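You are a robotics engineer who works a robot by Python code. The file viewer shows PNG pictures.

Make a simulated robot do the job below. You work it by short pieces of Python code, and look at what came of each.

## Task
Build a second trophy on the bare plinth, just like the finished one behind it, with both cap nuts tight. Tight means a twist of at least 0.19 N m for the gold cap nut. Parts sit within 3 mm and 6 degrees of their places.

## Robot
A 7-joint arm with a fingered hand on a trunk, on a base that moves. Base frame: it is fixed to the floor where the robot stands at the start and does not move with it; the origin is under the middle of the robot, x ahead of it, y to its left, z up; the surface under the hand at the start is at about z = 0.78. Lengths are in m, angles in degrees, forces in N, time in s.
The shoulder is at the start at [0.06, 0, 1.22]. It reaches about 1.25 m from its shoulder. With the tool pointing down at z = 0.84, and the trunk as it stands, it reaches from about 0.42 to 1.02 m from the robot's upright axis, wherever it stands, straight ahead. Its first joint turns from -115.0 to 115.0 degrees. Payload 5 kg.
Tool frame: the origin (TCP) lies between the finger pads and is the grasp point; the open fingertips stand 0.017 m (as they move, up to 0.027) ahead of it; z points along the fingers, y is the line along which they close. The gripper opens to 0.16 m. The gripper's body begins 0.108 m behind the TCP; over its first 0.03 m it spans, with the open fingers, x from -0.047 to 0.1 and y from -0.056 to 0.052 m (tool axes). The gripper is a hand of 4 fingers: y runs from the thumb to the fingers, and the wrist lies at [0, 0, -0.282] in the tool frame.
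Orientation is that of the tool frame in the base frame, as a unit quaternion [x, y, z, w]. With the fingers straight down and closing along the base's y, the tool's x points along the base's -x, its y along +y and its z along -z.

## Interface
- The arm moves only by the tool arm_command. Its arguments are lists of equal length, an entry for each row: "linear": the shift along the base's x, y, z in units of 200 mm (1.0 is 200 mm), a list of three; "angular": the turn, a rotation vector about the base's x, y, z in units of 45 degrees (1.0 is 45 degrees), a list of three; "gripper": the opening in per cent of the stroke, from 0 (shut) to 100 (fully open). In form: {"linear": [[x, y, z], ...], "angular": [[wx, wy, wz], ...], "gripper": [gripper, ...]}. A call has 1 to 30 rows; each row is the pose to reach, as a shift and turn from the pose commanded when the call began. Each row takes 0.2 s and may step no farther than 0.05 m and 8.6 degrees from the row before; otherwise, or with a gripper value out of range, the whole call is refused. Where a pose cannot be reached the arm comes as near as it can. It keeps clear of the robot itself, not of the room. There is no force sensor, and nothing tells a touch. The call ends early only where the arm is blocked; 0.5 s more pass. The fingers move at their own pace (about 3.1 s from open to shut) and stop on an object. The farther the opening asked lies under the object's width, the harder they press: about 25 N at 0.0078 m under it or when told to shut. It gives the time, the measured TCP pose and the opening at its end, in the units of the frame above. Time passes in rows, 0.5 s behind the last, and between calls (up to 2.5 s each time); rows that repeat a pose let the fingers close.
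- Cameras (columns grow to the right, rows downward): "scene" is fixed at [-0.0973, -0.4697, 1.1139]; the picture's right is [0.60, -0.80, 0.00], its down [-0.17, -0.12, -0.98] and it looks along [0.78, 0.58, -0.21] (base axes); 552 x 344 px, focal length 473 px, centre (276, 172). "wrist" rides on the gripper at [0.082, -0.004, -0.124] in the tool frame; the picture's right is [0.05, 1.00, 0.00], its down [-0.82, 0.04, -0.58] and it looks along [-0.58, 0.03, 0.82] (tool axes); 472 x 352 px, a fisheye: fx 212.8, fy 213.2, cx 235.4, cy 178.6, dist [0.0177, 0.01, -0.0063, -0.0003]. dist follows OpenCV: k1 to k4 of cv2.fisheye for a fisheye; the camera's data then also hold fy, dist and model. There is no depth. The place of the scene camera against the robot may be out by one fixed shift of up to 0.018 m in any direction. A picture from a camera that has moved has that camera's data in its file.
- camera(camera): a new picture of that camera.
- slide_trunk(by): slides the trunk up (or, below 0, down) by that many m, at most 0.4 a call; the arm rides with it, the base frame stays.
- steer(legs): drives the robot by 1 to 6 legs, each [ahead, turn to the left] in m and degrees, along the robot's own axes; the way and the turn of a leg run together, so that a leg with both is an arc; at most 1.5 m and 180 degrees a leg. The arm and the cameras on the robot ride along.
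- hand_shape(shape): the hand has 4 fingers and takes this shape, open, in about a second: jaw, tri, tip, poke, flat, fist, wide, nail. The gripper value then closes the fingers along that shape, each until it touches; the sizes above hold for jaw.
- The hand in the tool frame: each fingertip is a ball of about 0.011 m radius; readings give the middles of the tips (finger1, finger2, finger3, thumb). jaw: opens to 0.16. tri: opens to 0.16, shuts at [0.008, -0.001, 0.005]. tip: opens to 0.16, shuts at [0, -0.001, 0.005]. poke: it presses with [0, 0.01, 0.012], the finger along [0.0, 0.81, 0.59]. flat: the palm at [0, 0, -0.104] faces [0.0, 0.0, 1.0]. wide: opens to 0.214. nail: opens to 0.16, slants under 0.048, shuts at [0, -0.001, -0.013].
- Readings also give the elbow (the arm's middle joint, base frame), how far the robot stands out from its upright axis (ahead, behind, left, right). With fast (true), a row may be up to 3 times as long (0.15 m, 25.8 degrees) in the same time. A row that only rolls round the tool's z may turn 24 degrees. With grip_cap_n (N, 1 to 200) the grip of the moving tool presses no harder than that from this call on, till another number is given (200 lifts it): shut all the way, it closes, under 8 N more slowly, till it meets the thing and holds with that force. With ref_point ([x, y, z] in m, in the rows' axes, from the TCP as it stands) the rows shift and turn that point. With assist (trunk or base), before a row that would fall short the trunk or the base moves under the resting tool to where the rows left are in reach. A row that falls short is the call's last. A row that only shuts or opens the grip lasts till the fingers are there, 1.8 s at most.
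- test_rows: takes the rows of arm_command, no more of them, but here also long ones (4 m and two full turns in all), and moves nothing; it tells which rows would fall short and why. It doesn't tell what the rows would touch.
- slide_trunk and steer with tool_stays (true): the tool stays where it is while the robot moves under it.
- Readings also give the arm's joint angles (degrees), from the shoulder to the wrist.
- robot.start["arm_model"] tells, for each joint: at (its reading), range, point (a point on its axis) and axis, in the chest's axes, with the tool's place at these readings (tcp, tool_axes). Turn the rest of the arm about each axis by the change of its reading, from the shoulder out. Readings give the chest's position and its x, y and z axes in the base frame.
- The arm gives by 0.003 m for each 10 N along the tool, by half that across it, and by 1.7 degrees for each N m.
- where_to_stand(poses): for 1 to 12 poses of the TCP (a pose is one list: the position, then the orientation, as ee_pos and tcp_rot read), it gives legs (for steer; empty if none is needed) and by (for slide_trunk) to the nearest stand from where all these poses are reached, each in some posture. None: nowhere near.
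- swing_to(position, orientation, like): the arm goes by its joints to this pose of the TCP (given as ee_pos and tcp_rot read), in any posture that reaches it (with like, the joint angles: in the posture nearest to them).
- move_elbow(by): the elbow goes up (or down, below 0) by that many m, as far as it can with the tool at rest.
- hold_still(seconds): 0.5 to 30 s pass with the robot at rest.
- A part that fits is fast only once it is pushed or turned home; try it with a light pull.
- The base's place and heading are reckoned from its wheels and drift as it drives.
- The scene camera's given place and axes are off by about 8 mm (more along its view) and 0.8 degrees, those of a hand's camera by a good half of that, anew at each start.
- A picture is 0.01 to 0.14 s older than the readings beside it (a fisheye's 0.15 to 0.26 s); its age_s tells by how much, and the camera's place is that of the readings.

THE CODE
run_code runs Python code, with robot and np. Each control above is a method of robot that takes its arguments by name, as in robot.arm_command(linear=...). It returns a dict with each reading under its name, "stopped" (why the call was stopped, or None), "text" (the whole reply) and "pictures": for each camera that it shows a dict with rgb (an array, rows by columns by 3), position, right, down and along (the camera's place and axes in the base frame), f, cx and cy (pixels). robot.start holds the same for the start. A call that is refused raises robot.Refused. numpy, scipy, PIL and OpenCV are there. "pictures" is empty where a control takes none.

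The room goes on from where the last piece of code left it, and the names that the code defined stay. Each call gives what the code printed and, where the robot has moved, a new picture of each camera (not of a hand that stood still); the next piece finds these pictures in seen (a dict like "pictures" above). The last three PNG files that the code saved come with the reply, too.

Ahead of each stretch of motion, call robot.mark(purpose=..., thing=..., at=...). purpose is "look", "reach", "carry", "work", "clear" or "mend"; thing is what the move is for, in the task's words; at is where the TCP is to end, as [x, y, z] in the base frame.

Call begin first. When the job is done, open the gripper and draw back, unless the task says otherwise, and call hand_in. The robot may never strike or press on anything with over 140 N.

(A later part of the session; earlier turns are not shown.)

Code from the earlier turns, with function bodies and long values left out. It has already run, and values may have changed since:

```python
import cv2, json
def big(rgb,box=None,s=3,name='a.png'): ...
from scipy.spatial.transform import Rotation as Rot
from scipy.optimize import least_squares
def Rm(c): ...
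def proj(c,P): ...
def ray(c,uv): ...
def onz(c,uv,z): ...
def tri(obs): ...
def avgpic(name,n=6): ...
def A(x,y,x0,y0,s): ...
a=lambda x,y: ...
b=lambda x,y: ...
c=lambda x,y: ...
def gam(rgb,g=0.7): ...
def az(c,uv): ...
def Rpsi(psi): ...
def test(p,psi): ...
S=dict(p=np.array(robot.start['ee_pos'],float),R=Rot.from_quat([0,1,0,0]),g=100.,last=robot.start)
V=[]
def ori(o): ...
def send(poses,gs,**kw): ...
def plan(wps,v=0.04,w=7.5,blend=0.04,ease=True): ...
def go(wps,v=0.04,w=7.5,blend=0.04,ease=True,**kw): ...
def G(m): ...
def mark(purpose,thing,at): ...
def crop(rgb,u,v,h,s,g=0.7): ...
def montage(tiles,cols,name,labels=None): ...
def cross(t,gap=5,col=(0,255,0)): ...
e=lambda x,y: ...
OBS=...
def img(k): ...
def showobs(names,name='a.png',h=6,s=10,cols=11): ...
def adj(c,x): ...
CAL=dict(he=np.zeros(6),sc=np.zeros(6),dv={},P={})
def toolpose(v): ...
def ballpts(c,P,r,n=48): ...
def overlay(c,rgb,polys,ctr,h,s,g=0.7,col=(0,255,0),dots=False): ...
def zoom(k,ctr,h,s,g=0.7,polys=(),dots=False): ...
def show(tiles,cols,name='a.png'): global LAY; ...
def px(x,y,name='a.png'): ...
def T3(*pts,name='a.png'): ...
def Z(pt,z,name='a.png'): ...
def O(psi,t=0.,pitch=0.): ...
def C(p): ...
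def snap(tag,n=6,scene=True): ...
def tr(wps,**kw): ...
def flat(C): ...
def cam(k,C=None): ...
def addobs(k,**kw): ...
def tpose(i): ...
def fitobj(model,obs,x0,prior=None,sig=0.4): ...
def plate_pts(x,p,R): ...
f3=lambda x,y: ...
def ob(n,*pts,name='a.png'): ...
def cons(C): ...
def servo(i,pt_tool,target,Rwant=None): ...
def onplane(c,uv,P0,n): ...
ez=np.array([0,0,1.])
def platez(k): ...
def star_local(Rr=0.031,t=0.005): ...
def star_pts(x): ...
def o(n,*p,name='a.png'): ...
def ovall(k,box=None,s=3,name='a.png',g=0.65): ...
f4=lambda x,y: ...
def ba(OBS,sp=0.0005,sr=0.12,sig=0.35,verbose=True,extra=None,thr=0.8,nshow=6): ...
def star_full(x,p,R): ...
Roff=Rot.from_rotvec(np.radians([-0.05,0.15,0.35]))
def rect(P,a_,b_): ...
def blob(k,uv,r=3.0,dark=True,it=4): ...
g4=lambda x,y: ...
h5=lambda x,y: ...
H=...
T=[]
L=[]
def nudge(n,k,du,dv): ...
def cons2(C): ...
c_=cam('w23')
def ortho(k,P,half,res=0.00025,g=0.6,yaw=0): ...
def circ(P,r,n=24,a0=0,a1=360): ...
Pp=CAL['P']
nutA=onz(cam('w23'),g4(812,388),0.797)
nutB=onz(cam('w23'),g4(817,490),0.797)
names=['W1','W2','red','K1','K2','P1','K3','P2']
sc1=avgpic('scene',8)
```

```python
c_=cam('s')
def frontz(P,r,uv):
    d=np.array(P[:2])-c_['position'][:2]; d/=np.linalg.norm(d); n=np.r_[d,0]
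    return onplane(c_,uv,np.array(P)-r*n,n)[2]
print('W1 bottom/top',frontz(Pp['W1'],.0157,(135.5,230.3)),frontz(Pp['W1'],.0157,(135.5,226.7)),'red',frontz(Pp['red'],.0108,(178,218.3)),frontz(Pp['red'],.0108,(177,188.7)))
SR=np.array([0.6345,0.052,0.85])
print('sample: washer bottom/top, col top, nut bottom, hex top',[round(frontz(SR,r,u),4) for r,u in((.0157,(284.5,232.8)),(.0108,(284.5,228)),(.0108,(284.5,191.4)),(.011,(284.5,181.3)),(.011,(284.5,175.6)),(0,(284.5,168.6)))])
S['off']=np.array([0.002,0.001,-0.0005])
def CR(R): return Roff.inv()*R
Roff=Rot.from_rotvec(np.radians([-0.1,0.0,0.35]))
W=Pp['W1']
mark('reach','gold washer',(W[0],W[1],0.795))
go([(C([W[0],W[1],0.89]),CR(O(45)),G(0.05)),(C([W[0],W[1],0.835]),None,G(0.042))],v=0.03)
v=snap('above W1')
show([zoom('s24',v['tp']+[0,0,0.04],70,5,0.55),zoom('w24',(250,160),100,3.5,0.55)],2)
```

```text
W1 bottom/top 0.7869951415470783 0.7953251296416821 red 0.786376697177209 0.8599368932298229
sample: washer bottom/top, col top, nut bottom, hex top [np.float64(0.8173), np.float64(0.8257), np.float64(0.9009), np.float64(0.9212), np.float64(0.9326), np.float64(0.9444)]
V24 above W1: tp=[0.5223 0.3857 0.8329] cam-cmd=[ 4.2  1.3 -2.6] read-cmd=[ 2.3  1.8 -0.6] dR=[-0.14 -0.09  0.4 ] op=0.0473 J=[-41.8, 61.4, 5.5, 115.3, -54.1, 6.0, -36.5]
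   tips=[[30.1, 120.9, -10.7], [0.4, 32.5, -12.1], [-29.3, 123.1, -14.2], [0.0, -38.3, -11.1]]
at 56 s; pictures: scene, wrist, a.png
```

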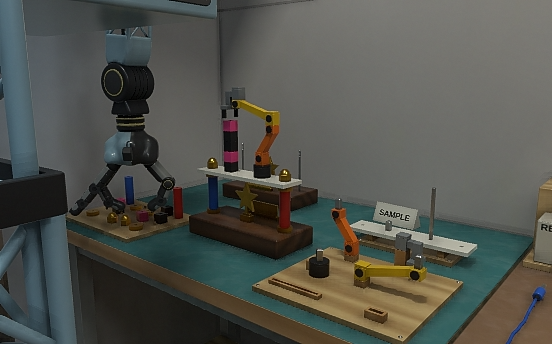

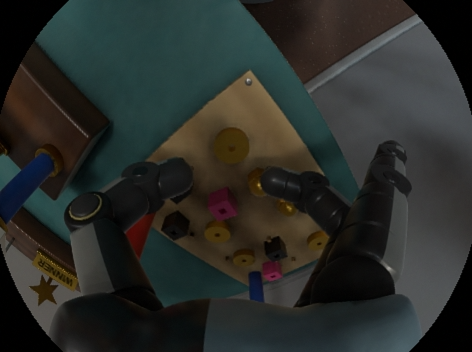

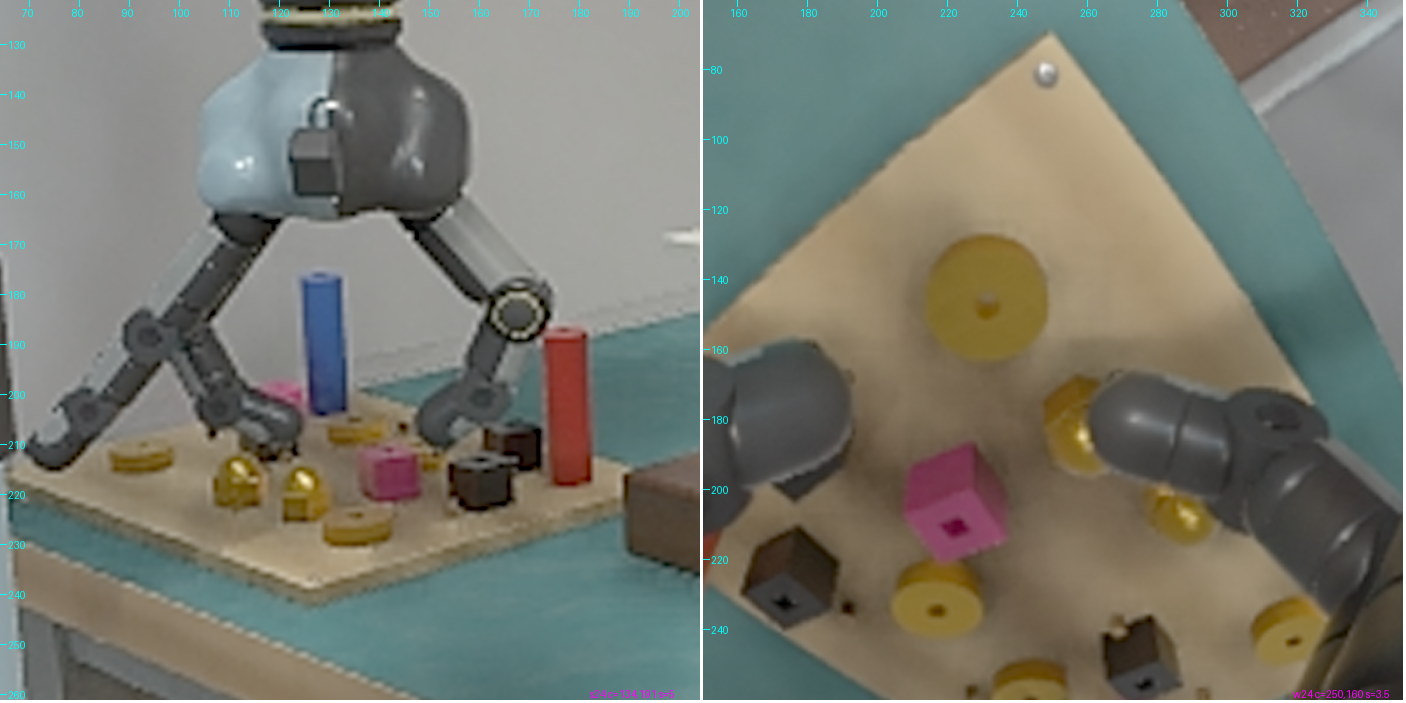

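```python
c_=cam('s'); p,R=tpose(24); print(proj(c_,[p,[W[0],W[1],0.787]]))
tp=[p+R.apply(t) for t in V[24]['tips']]; print(proj(c_,tp))
n=R.apply([1,0,0])
for nm,u in dict(fing_bot=(119,211.2),thumb_bot=(151.5,210.3),fing_in=(124.3,207),thumb_in=(147.2,206),thumb_j=(161,200.5),thumb_k=(167.7,183.6),fing_j=(108.3,202.7),palm=(131,163.5)).items():
    print(nm,(R.inv().apply(onplane(c_,u,p,n)-p)*1000).round(1))
for nm,u in dict(sp_bot=(75,215),sp_j=(82,203.2),sp_k=(93.7,188.3)).items():
    print(nm,(R.inv().apply(onplane(c_,u,p+0.03*n,n)-p)*1000).round(1))
def edgepts(k,P,r,a0=0,a1=360,n=36,w=2.5):
    """subpixel edge points near a predicted horizontal circle"""
    c_=cam(k); I=np.array(img(k),np.float32); u=proj(c_,circ(P,r,n,a0,a1)); u0=proj(c_,P)[0]; out=[]
    for q in u:
        d=(q-u0)/np.linalg.norm(q-u0); t=np.arange(-w,w+.01,.1); xy=(q+t[:,None]*d).astype(np.float32)
        pr=cv2.remap(I,xy[None,:,0],xy[None,:,1],cv2.INTER_CUBIC)[0]; g=np.linalg.norm(pr[6:]-pr[:-6],axis=1); i=g.argmax()
        m=(g>0.7*g[i])&(abs(np.arange(len(g))-i)<8); out.append(q+(t[3:-3][m]@g[m]/g[m].sum())*d)
    return np.array(out)
u=blob('w24',(231,147.5),4.0); print(u,onz(cam('w24'),u,0.7957))
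montage([cross(ortho('w24',[W[0],W[1],0.7957],0.025,0.0001),30)],1,'a.png')
```

```text
[[135.5171 208.274 ]
 [136.0505 228.1254]]
[[ 74.9832 209.6507]
 [120.1197 203.7047]
 [ 80.93   201.0274]
 [152.7477 202.7945]]
fing_bot [ 0.  36.1  5.2]
thumb_bot [  0.  -34.6   6.3]
fing_in [ 0.  24.1 -4. ]
thumb_in [  0.  -25.8  -4.2]
thumb_j [  0.  -56.7 -15.7]
thumb_k [  0.  -73.3 -54.1]
fing_j [  0.   57.7 -15.4]
palm [   0.     3.4 -102.3]
sp_bot [ 30.  121.9   1.2]
sp_j [ 30.  105.4 -24.3]
sp_k [ 30.   79.  -56.1]
(np.float64(231.14831469782013), np.float64(148.4558206590486)) [0.5202 0.3872 0.7957]
at 56 s; pictures: a.png
```

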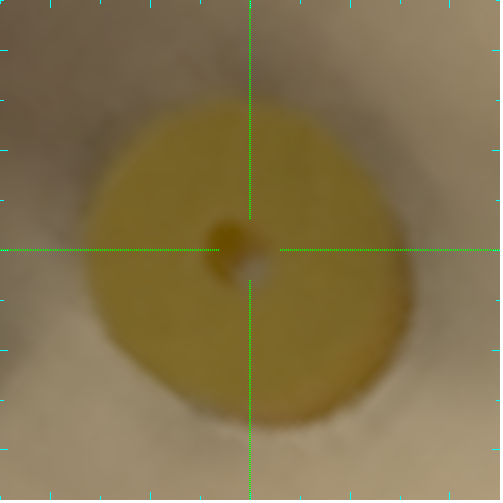

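```python
W=np.array([0.5198,0.3862,0.787])
pc,Rc=servo(24,[0,-0.001,0],[W[0],W[1],0.7925],O(45))
go([(pc+[0,0,0.012],Rc,None),(pc,Rc,None)],v=0.012,blend=0.005)
v=snap('at W1')
show([zoom('s25',v['tp']+[0,0,0.01],35,10,0.55),zoom('w25',(229,168),50,7,0.55)],2)
```

```text
V25 at W1: tp=[0.5178 0.3869 0.7914] cam-cmd=[ 2.8  1.4 -3.7] read-cmd=[ 3.4  1.8 -2.5] dR=[-0.2  -0.16  0.3 ] op=0.0411 J=[-45.1, 66.0, 2.1, 112.5, -53.8, 2.4, -35.1]
   tips=[[30.4, 124.9, -15.0], [0.2, 30.7, -11.8], [-30.0, 124.1, -15.3], [-0.1, -34.1, -14.0]]
at 58 s; pictures: scene, wrist, a.png
```

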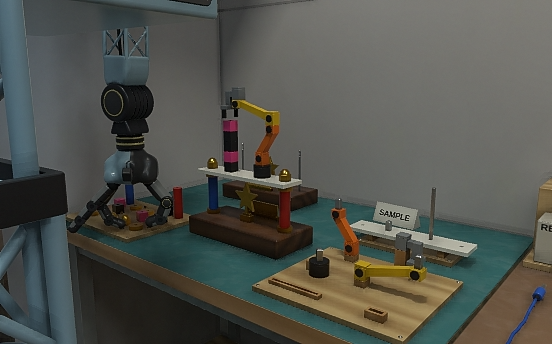

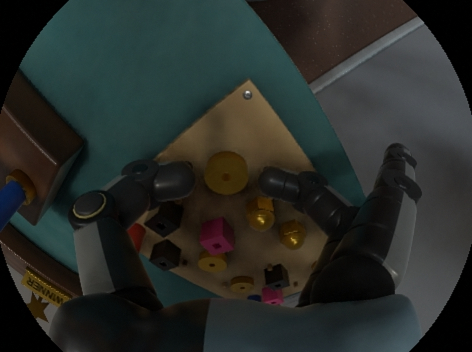

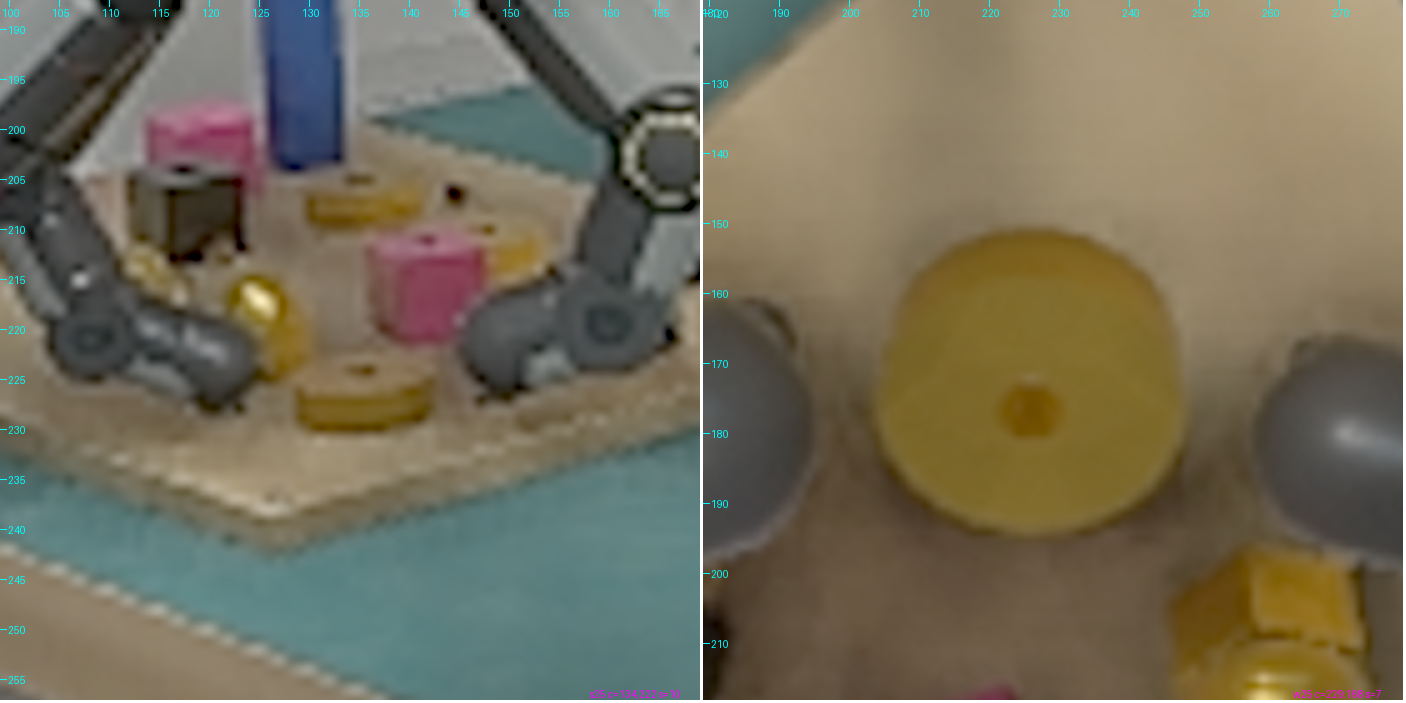

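```python
p,R=tpose(25); Wc=onz(cam('w25'),(225.7,176.8),0.7955); print(Wc,R.inv().apply(Wc-p))
d=R.inv().apply(Wc-p); d=R.apply([d[0],d[1]+0.0015,0]); d[2]=-0.0015; print(d)
p1=S['p']+d
send([(p1,S['R']),(p1,S['R'])],[S['g'],0],grip_cap_n=5)
v=snap('W1 pinched')
show([zoom('s26',v['tp']+[0,0,0.01],35,10,0.55),zoom('w26',(229,168),50,7,0.55)],2)
```

```text
[0.5186 0.3866 0.7955] [-0.0003 -0.0009 -0.0041]
[-0.0002  0.0007 -0.0015]
V26 W1 pinched: tp=[0.5188 0.3883 0.7909] cam-cmd=[ 4.   2.  -2.7] read-cmd=[ 2.8  2.1 -2.6] dR=[-0.06 -0.18  0.36] op=0.0233 J=[-45.3, 66.2, 2.1, 112.4, -53.8, 2.4, -35.1]
   tips=[[30.0, 102.9, -0.7], [0.0, 20.2, -12.1], [-30.0, 108.8, -2.3], [-0.3, -25.4, -15.2]]
at 60 s; pictures: scene, wrist, a.png
```

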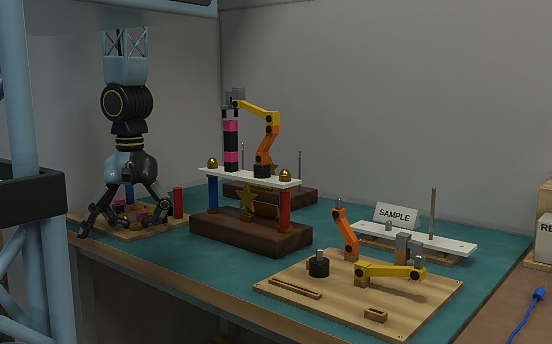

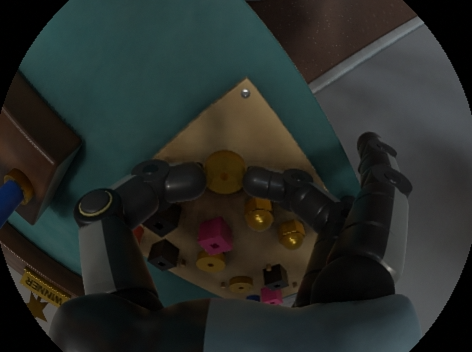

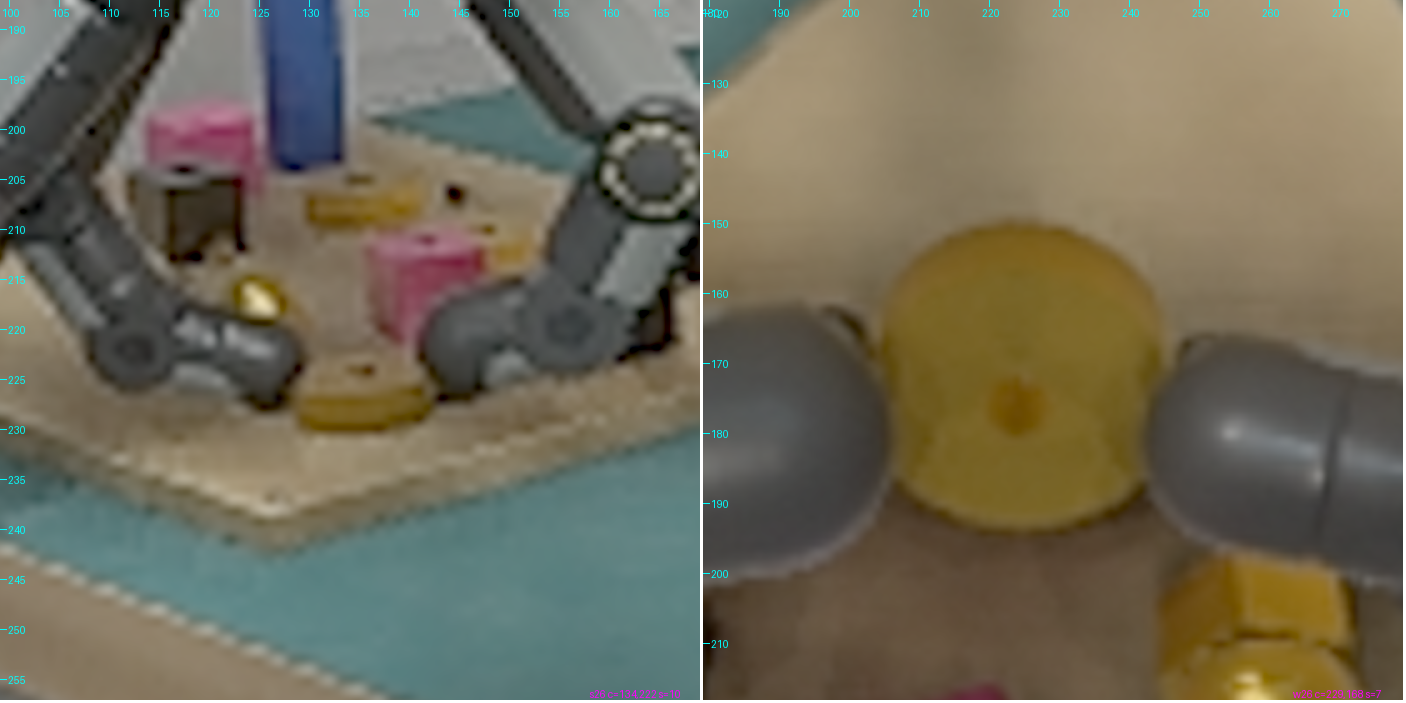

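```python
mark('carry','gold washer',(0.9406,0.43,0.835))
p=S['p'].copy()
send([(p+[0,0,z],S['R']) for z in(0.005,0.013,0.021,0.035,0.055)],[0]*5)
v=snap('W1 lifted')
show([zoom('s27',v['tp']+[0,0,0.01],35,10,0.55),zoom('w27',(229,168),50,7,0.55)],2)
```

```text
V27 W1 lifted: tp=[0.5203 0.3884 0.847 ] cam-cmd=[ 5.6  2.1 -1.6] read-cmd=[ 2.5  2.7 -0.8] dR=[-0.19 -0.25  0.41] op=0.0203 J=[-41.7, 59.9, 6.2, 116.2, -53.6, 6.7, -36.7]
   tips=[[30.7, 100.4, 2.1], [0.0, 20.2, -12.1], [-30.3, 99.1, 1.3], [-0.1, -25.1, -14.4]]
at 61 s; pictures: scene, wrist, a.png
```

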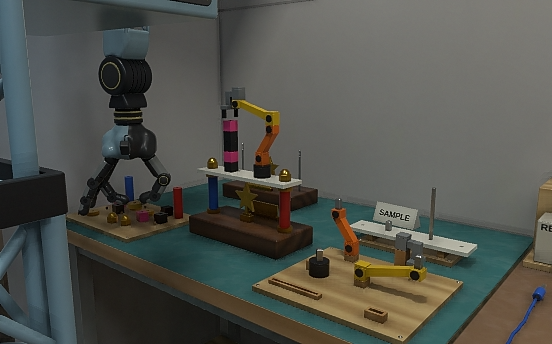

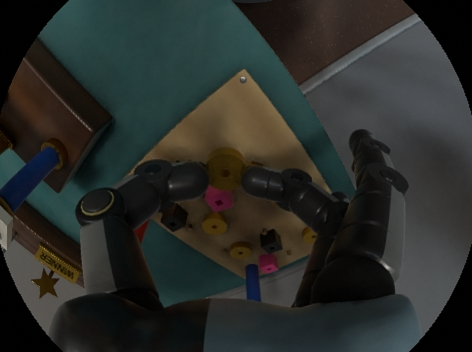

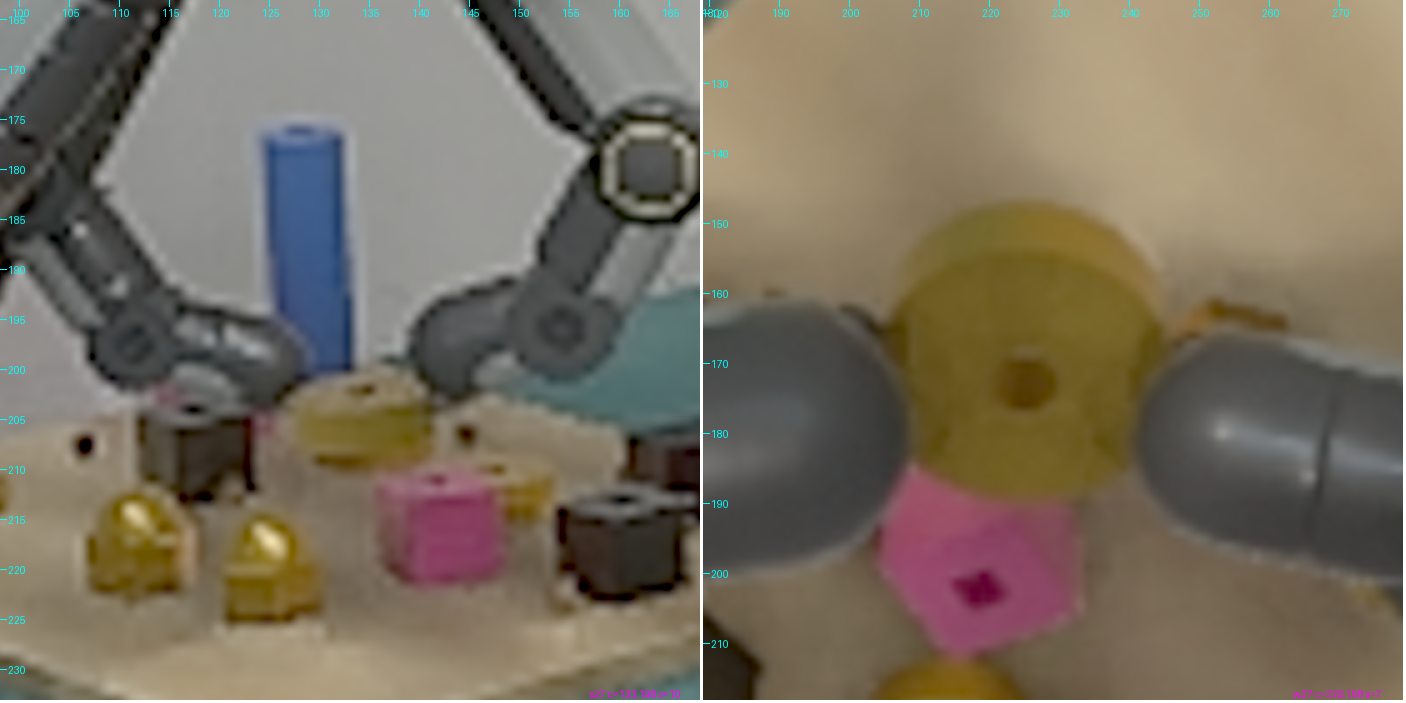

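```python
r=robot.hold_still(seconds=1.5); S['last']=r
v=snap('W1 wait')
show([zoom('s28',v['tp']+[0,0,0.0],17,20,0.55),zoom('w27',(226,168),28,12,0.55)[:680,:680],zoom('w28',(226,168),28,12,0.55)],3) if 0 else None
show([zoom('w27',(226,168),28,11,0.55),zoom('w28',(226,168),28,11,0.55),zoom('s28',(134,204),14,22,0.55)],3)
```

```text
V28 W1 wait: tp=[0.5204 0.3884 0.8467] cam-cmd=[ 5.7  2.1 -1.9] read-cmd=[ 2.6  2.8 -1.2] dR=[-0.24 -0.18  0.37] op=0.0203 J=[-41.5, 59.9, 6.4, 116.1, -53.6, 6.9, -36.8]
   tips=[[30.7, 100.4, 2.1], [0.0, 20.2, -12.1], [-30.3, 99.1, 1.3], [-0.1, -25.1, -14.4]]
at 63 s; pictures: scene, wrist, a.png
```

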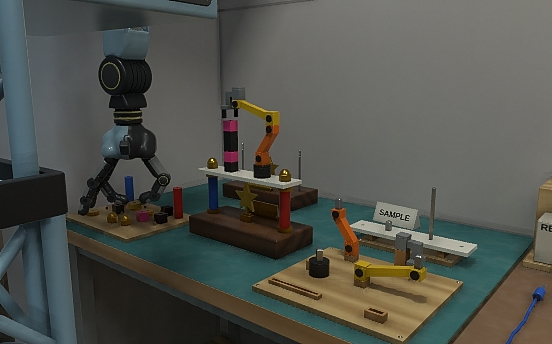

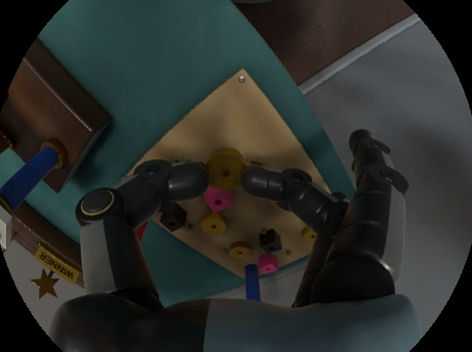

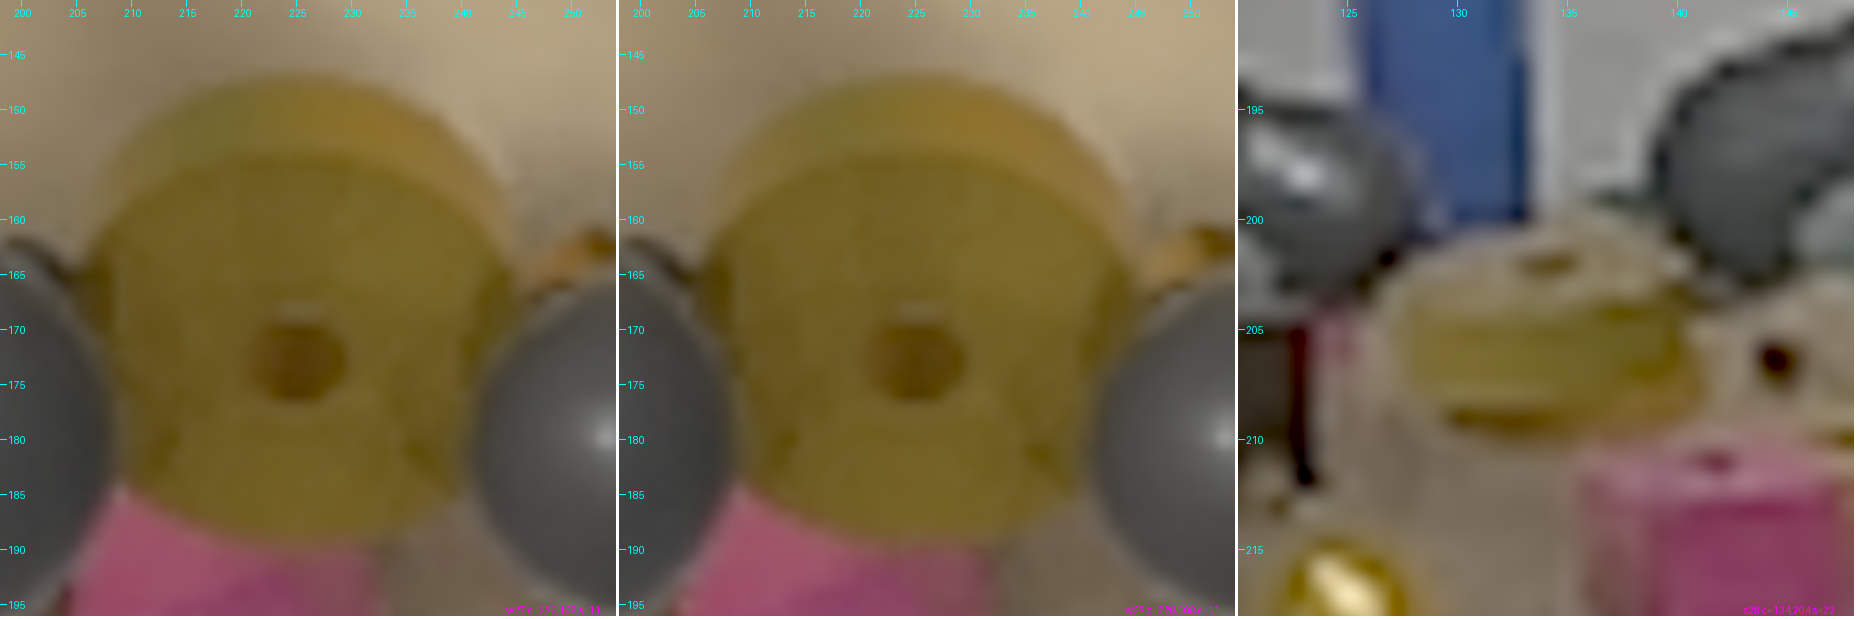

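```python
def edgefit(model,views,x0,prior,w=(3,2,1.5),sig=0.3,pts=(),quiet=False,gmin=2.5):
    """model(x,k)->list of polylines (n,3); edges are searched along normals. pts: (k,func(x)->P,uv,sig)"""
    x=np.array(x0,float); cams={k:cam(k) for k in list(views)+[q[0] for q in pts]}
    for ww in w:
        data={}
        for k in views:
            I=np.array(img(k),np.float32); I=(255*(np.clip(I,0,255)/255)**0.7).astype(np.float32); U=[];N=[];Wt=[]
            for pl in model(x,k):
                u=proj(cams[k],pl); tg=np.gradient(u,axis=0); nr=np.stack([-tg[:,1],tg[:,0]],1); nr/=np.linalg.norm(nr,axis=1)[:,None]+1e-12
                for q,d in zip(u,nr):
                    t=np.arange(-ww-.5,ww+.51,.1); pr=0
                    for s_ in(-.6,0,.6):
                        xy=(q+t[:,None]*d+s_*np.array([d[1],-d[0]])).astype(np.float32); pr=pr+cv2.remap(I,xy[None,:,0],xy[None,:,1],cv2.INTER_CUBIC)[0]/3
                    g=np.linalg.norm(pr[10:]-pr[:-10],axis=1); tt=t[5:-5]; i=(g*np.exp(-.5*(tt/(1.3*ww))**2)).argmax()
                    m=(g>0.75*g[i])&(abs(tt-tt[i])<.8); wt=g[m]-0.75*g[i]+1e-6
                    U.append(q+(tt[m]@wt/wt.sum())*d);N.append(d);Wt.append(min(1,g[i]/(3*gmin)) if g[i]>gmin and 0<i<len(g)-1 else 0)
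            data[k]=(np.array(U),np.array(N),np.array(Wt))
        def res(x):
            o_=[]
            for k,(U,N,Wt) in data.items():
                r=((proj(cams[k],np.concatenate(model(x,k)))-U)*N).sum(1)*Wt/sig; o_.append(np.sign(r)*np.sqrt(2*np.log1p(r*r/2)))
            for k,f,uv,sg in pts: o_.append((proj(cams[k],f(x))[0]-uv)/sg)
            return np.concatenate(o_+[(x-x0)/prior])
        s=least_squares(res,x,x_scale=0.001); x=s.x
    sd=np.sqrt(np.diag(np.linalg.inv(s.jac.T@s.jac)))
    if not quiet: print('edgefit rms %.2f'%np.sqrt(np.mean(s.fun**2)),'x',x,'sd',sd)
    return x
def Rxy(a_,b_,c_=0): return Rot.from_rotvec([a_,b_,c_])
def disc_model(i,r=0.0156,h=0.0083,rh=0.0031,far=(135,225),near=(-50,50),bot=(-60,60),hole=(100,260)):
    """x: top centre in tool frame, tilt about tool x,y"""
    p,R=tpose(i)
    def f(x,k=None):
        Ro=Rxy(x[3],x[4]); L=[circ([0,0,0],r,10,*far),circ([0,0,0],r,10,*near),circ([0,0,h],r,10,*bot),circ([0,0,0],rh,8,*hole)]
        return [p+R.apply(x[:3]+Ro.apply(l)) for l in L]
    return f
# check sizes on the resting washer (view 25)
p25,R25=tpose(25)
def m25(x,k=None):
    return [p25+R25.apply([x[0],x[1],-0.004]+l) for l in(circ([0,0,0],x[2],16,100,260),circ([0,0,0],x[2],10,-50,50),circ([0,0,x[3]],x[2],12,-70,70),circ([0,0,0],x[4],12,60,300))]
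x25=edgefit(m25,['w25'],np.array([-0.0003,-0.0009,0.0156,0.0083,0.0031]),np.array([.002]*5))
rW,hW,rH=x25[2:]
f=disc_model(28,rW,hW,rH); xw=edgefit(f,['w28'],np.array([0,-0.0015,0.001,0,0]),np.array([.003,.003,.004,.2,.2])); print(np.degrees(xw[3:]))
show([zoom('w25',(226,172),28,11,0.55,polys=m25(x25),dots=True),zoom('w28',(226,168),28,11,0.55,polys=f(xw),dots=True),zoom('s28',(134,204),14,22,0.55,polys=f(xw),dots=True)],3)
```

```text
edgefit rms 0.48 x [-0.0005 -0.0008  0.0155  0.0096  0.0031] sd [0.0001 0.0001 0.0001 0.0003 0.0001]
edgefit rms 0.63 x [ 0.0005 -0.0017 -0.0004  0.0125  0.0237] sd [0.0003 0.0001 0.0006 0.0132 0.0101]
[0.7168 1.3573]
at 63 s; pictures: a.png
```

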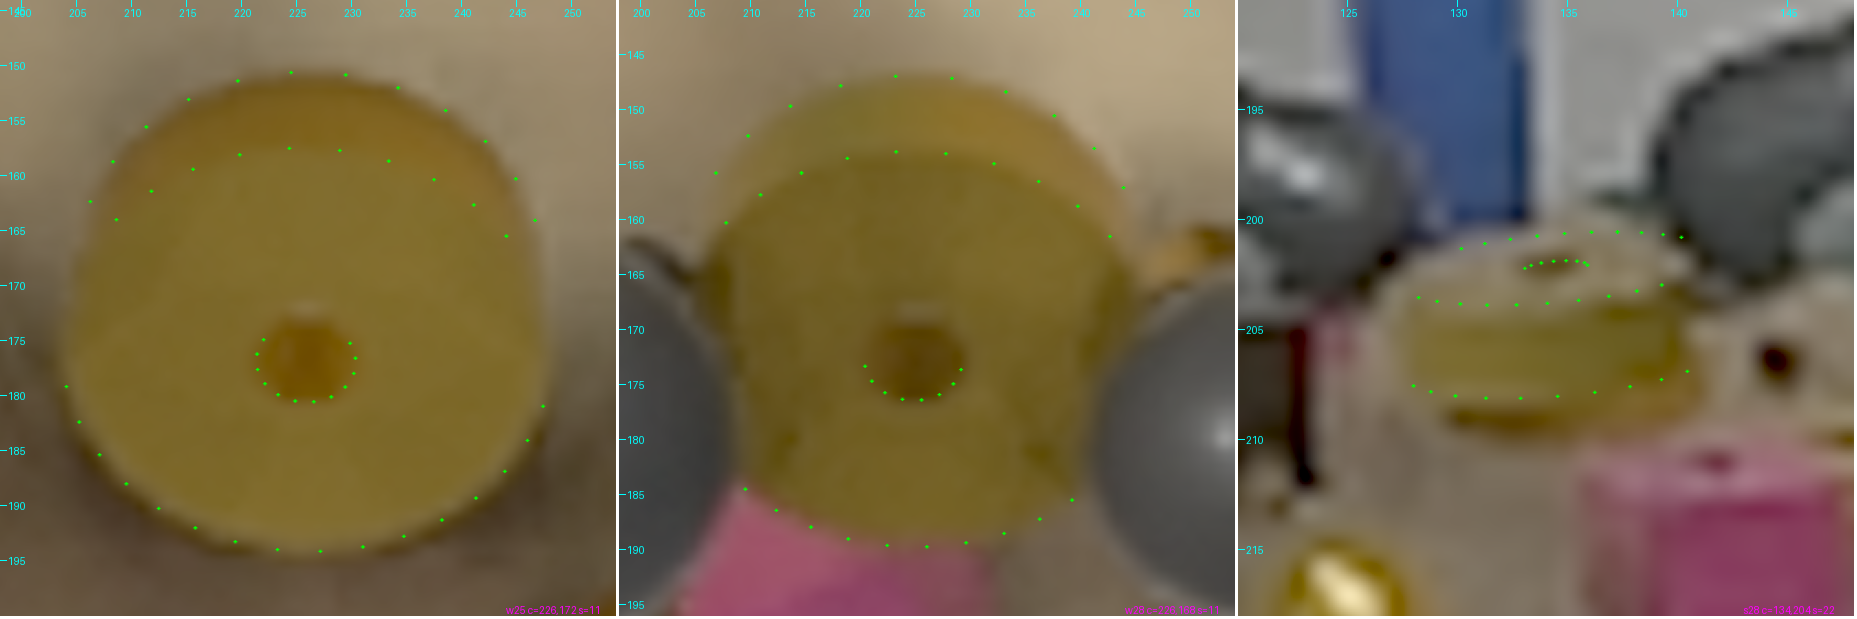

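```python
S['off']=np.array([0.0045,0.001,-0.0015]); Roff=Rot.from_rotvec(np.radians([-0.15,-0.05,0.37]))
RL=(Pp['rodLt']+np.r_[Pp['rodLb'][:2],Pp['rodLt'][2]])/2; RR=(Pp['rodtopR']+np.r_[Pp['rodRb'][:2],Pp['rodtopR'][2]])/2; print(RL,RR)
Rw=O(87); bp=xw[:3]+[0,0,hW]
tcp=RL+[0,0,0.025]-Rw.apply(bp)
wps=[((0.53,0.40,0.93),None,None),((0.70,0.43,0.985),CR(O(70)),None),(C(tcp+[0,0,0.025]),CR(Rw),None),(C(tcp),None,None)]
t=tr(wps,v=0.035);print(t)
if t.startswith('every'):
    mark('carry','gold washer',(0.9406,0.43,0.835))
    go(wps,v=0.035,blend=0.05)
    v=snap('W1 over rod L')
    show([zoom('w29',(226,140),60,6,0.5),zoom('s29',RL,18,20,0.55)],2)
```

```text
[0.9408 0.43   0.9292] [0.9307 0.22   0.9294]
every row is in reach
V29 W1 over rod L: tp=[0.9379 0.4317 0.9637] cam-cmd=[ 3.2  2.1 -1.3] read-cmd=[ 4.1  3.3 -1.2] dR=[-0.04 -0.25  0.24] op=0.0203 J=[-12.8, 78.6, 40.6, 52.5, -46.5, 61.8, -128.0]
   tips=[[30.7, 100.4, 2.1], [0.0, 18.3, -11.5], [-30.1, 99.7, 2.0], [-0.1, -25.1, -14.4]]
at 66 s; pictures: scene, wrist, a.png
```

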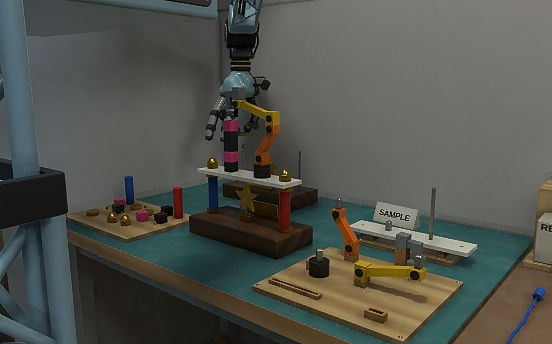

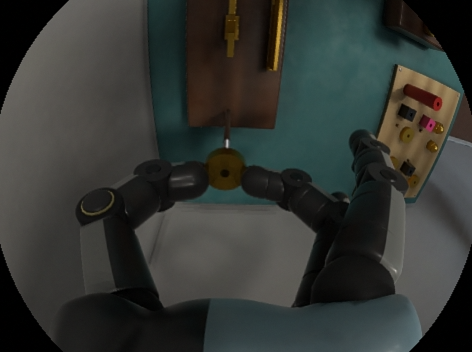

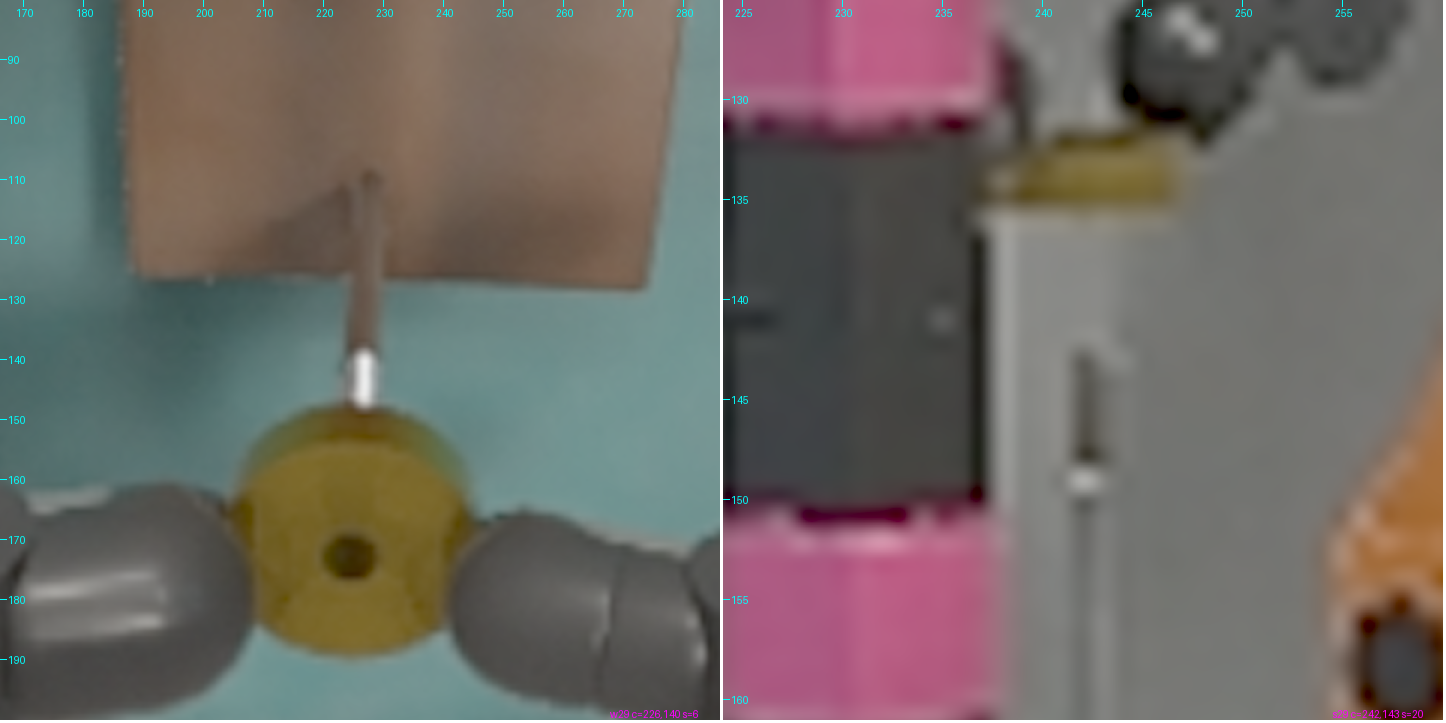

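```python
def nearpt(k,P,r):
    u=cam(k)['position']-P; u[2]=0; return P+r*u/np.linalg.norm(u)
def rod_lines(k,P,r,z0,z1,n=12):
    u=cam(k)['position']-P; u[2]=0; u/=np.linalg.norm(u); s_=np.cross(u,ez); zz=np.linspace(z0,z1,n)
    return [np.c_[np.tile((P+sg*r*s_)[:2],(n,1)),zz] for sg in(1,-1)]
for k,uv,P in(('w8',(284.3,12),RL),('w9',(333.3,29.5),RL),('w18',(224.6,11),RL),('w29',(226.6,138.2),RL),('w9',(269.9,272.1),RR),('w18',(228.6,264.8),RR)):
    s=least_squares(lambda z:proj(cam(k),nearpt(k,np.r_[P[:2],z],0.003))[0]-uv,[0.91]); print(k,s.x,s.fun.round(2))
def mrod(x,k): return rod_lines(k,np.r_[x[:2],0.9],x[2],0.86,0.905)
x=edgefit(mrod,['w29'],np.r_[RL[:2],0.0028],np.array([.002,.0005,.001]))
f=disc_model(29,rW,hW,rH); xw=edgefit(f,['w29'],xw,np.array([.003,.003,.001,.1,.1])); print(np.degrees(xw[3:]))
p,R=tpose(29); bp=xw[:3]+Rxy(*xw[3:]).apply([0,0,hW]); print('washer bottom',p+R.apply(bp))
show([zoom('w29',(226,128),22,16,0.5,polys=mrod(x,'w29')+[circ([x[0],x[1],0.8183],x[2],12),circ([x[0],x[1],0.9117],0.003,12)],dots=True),zoom('w29',(226,166),22,16,0.5,polys=f(xw),dots=True)],2)
```

```text
w8 [0.9114] [0.12 0.52]
w9 [0.9129] [ 0.03 -1.37]
w18 [0.9115] [-0.2 -0.1]
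w29 [0.9148] [-1.08 -0.09]
w9 [0.9136] [-0.07  0.02]
w18 [0.9138] [-0.73  0.09]
edgefit rms 1.13 x [0.9401 0.4301 0.0026] sd [0.0001 0.0005 0.0001]
edgefit rms 0.66 x [-0.0001 -0.0019  0.0004 -0.0022  0.0123] sd [0.0003 0.0001 0.0005 0.0142 0.0095]
[-0.1272  0.703 ]
washer bottom [0.9398 0.4317 0.9536]
at 66 s; pictures: a.png
```

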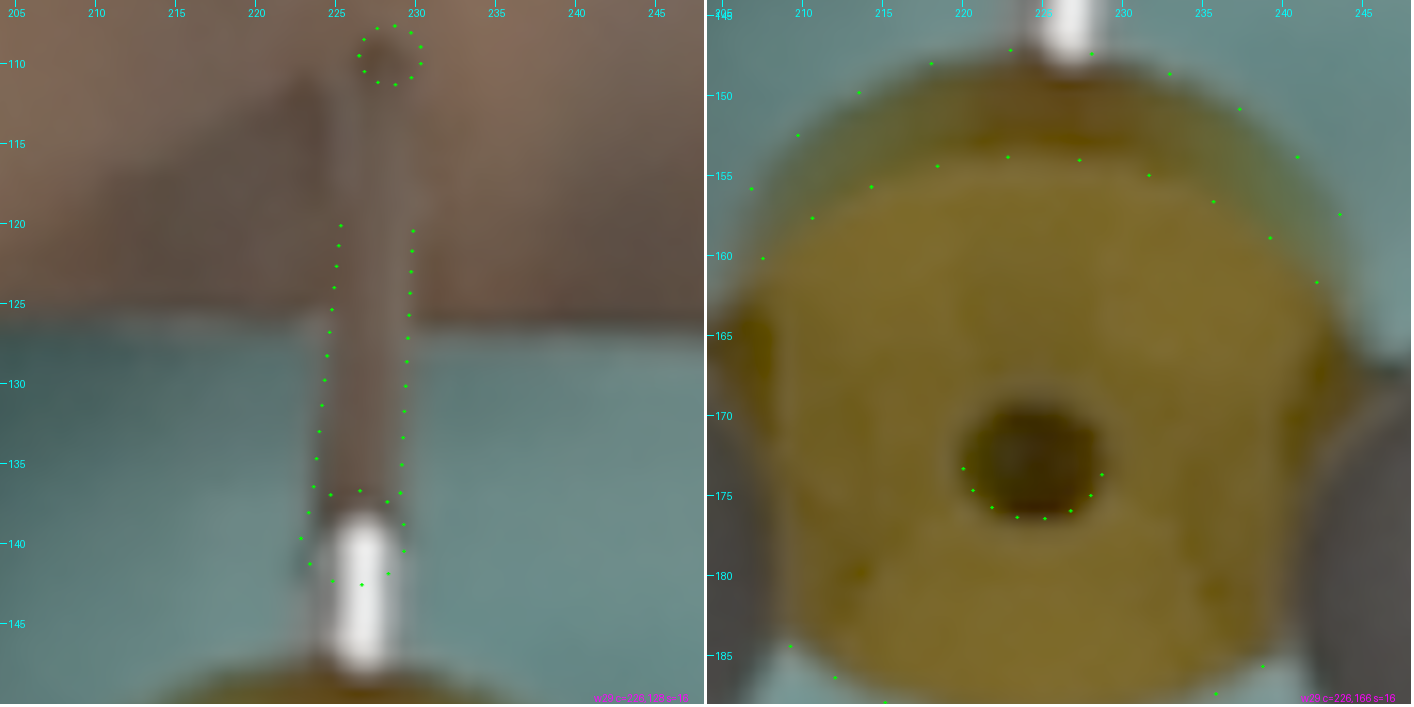

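```python
PC=(RL+RR)/2; PC[2]=0.8183
pe=(RL-RR);pe[2]=0;pe/=np.linalg.norm(pe); pf=np.cross(pe,ez); print(np.degrees(np.arctan2(-pe[0],pe[1])),np.linalg.norm(RL-RR))
def seg(a_,b_,n=12): return np.linspace(a_,b_,n)
def PL(u,w,z=0): return PC+u*pf+w*pe+z*ez
def plinthL(hs,d):   # far (+y) end, back edge, front edge
    return [seg(PL(-.052,hs[0]),PL(-.012,hs[0]))+d,seg(PL(.02,hs[0]),PL(.05,hs[0]))+d,seg(PL(hs[1],.0),PL(hs[1],.12))+d,seg(PL(-hs[2],.06),PL(-hs[2],.12))+d]
d29=np.array([0.9401,0.4308,0])-np.r_[RL[:2],0]
hsL=edgefit(lambda x,k:plinthL(x,d29),['w29'],np.array([0.13,0.06,0.06]),np.array([.005]*3),w=(4,2,1.5))
def locL(i,zr=(0.84,0.89),P=None):
    k='w%d'%i
    m=lambda x,k:plinthL(hsL,x)+rod_lines(k,np.r_[RL[:2]+x[:2],0.9],0.0026,zr[0]+x[2],zr[1]+x[2],8)
    d=edgefit(m,[k],np.zeros(3),np.array([.002,.002,.0006])); return RL+d,m(d,k)
print(locL(29,(0.86,0.905))[0])
pc,Rc=servo(29,bp,[0.9401,0.4308,0.9292+0.0025],O(87))
go([(pc+[0,0,0.006],Rc,None),(pc,Rc,None)],v=0.01,blend=0.003,ease=False)
v=snap('W1 at tip L')
tipL,pl=locL(30); f=disc_model(30,rW,hW,rH); xw=edgefit(f,['w30'],xw,np.array([.003,.003,.0005,.1,.1]))
p,R=tpose(30); bp=xw[:3]+Rxy(*xw[3:]).apply([0,0,hW]); print('washer bottom - tip',(p+R.apply(bp)-tipL)*1000)
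show([zoom('w30',(226,130),60,6,0.5,polys=pl+f(xw),dots=True),zoom('s30',RL,12,30,0.55,polys=[circ(p+R.apply(bp),rW,12),[tipL]],dots=True)],2)
```

```text
-2.7587008495107255 0.21025496500812382
edgefit rms 0.89 x [0.1289 0.0553 0.0633] sd [0.0001 0.0001 0.0001]
edgefit rms 0.93 x [-0.0006  0.0007  0.0001] sd [0.0001 0.0002 0.0004]
[0.9402 0.4308 0.9293]
V30 W1 at tip L: tp=[0.9384 0.4315 0.9422] cam-cmd=[ 3.4  2.7 -0.9] read-cmd=[ 2.6  2.2 -0.1] dR=[-0.07 -0.52  0.03] op=0.0203 J=[-12.7, 80.5, 41.3, 51.7, -48.2, 61.3, -127.7]
   tips=[[30.7, 100.4, 2.1], [0.0, 18.3, -11.5], [-30.1, 99.7, 2.0], [-0.1, -25.1, -14.4]]
edgefit rms 1.14 x [-0.0006  0.0006 -0.0006] sd [0.0001 0.0002 0.0003]
edgefit rms 0.73 x [-0.0004 -0.0019  0.0008 -0.0013  0.003 ] sd [0.0002 0.0001 0.0004 0.015  0.0087]
washer bottom - tip [0.158  1.092  3.0958]
at 67 s; pictures: scene, wrist, a.png
```

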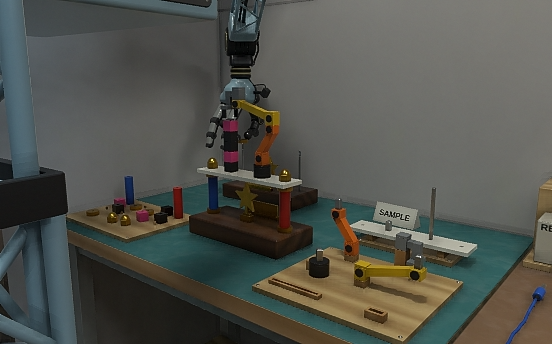

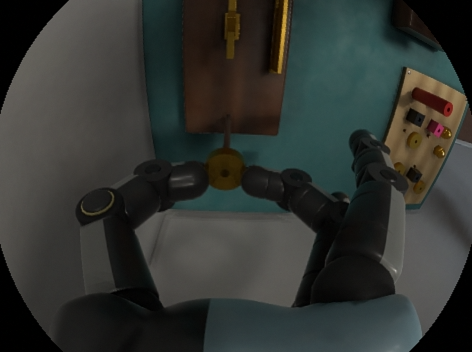

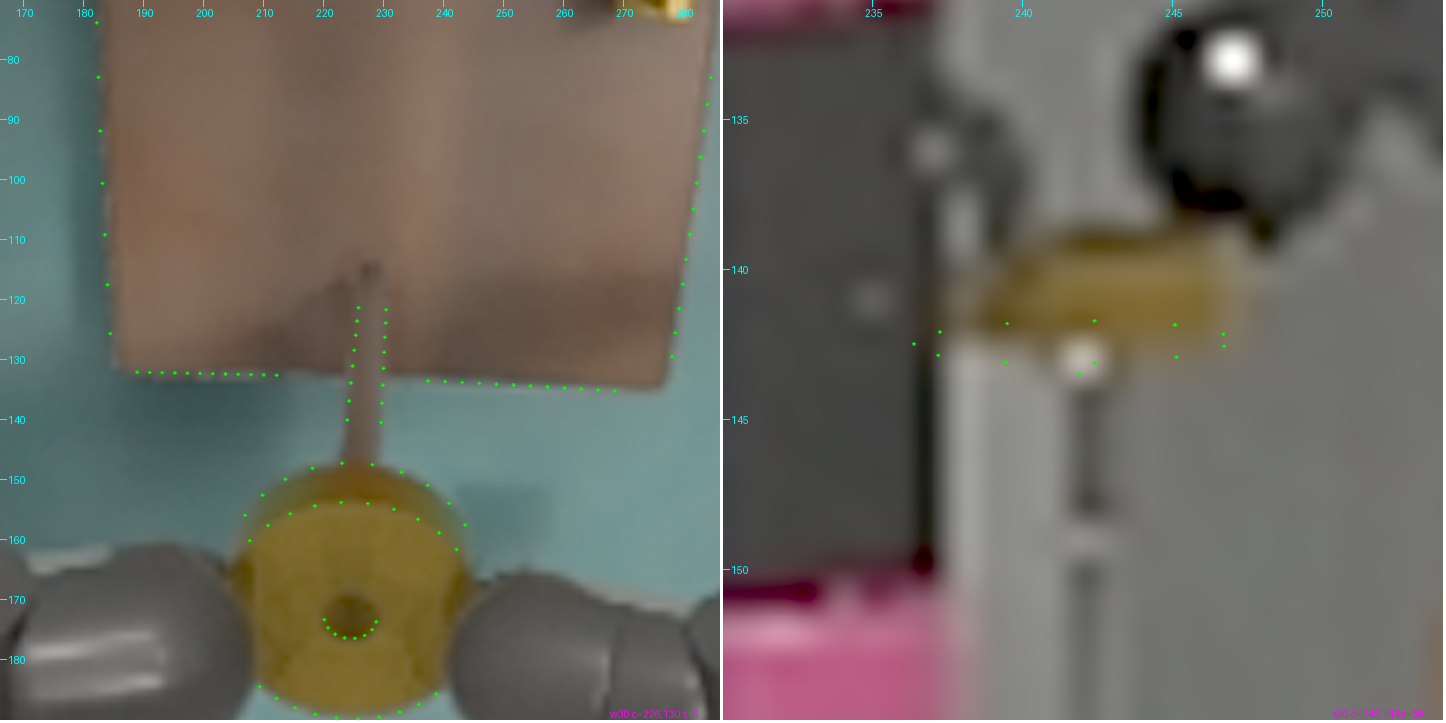

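```python
mark('carry','gold washer',(0.9406,0.43,0.835))
p=S['p']+[-0.0001,-0.0009,0]
send([(p+[0,0,z],S['R']) for z in(0,-0.002,-0.005,-0.009,-0.013)],[0]*5)
v=snap('W1 on tip L')
def chk_w(i):
    global xw,bp
    tip,pl=locL(i,(0.83,0.87)); f=disc_model(i,rW,hW,rH); xw=edgefit(f,['w%d'%i],xw,np.array([.003,.003,.001,.1,.1]))
    p,R=tpose(i); bp=xw[:3]+Rxy(*xw[3:]).apply([0,0,hW]); print('washer bottom - tip',(p+R.apply(bp)-tip)*1000)
    show([zoom('w%d'%i,(226,165),30,12,0.5),zoom('s%d'%i,p,12,30,0.55)],2)
chk_w(31)
```

```text
V31 W1 on tip L: tp=[0.939  0.4303 0.9289] cam-cmd=[ 4.1  2.4 -1.2] read-cmd=[ 3.1  1.2 -1. ] dR=[ 0.02 -0.45 -0.01] op=0.0204 J=[-12.9, 81.5, 41.0, 51.0, -48.3, 60.7, -128.0]
   tips=[[30.7, 100.4, 2.1], [0.0, 18.3, -11.5], [-30.1, 99.7, 2.0], [-0.1, -25.1, -14.4]]
edgefit rms 1.03 x [-0.0009  0.0012 -0.0006] sd [0.0001 0.0002 0.0003]
edgefit rms 0.90 x [-0.0015 -0.002   0.0015 -0.0169 -0.1397] sd [0.0003 0.0001 0.0004 0.0186 0.0115]
washer bottom - tip [  1.0689   1.8049 -10.703 ]
at 69 s; pictures: scene, wrist, a.png
```

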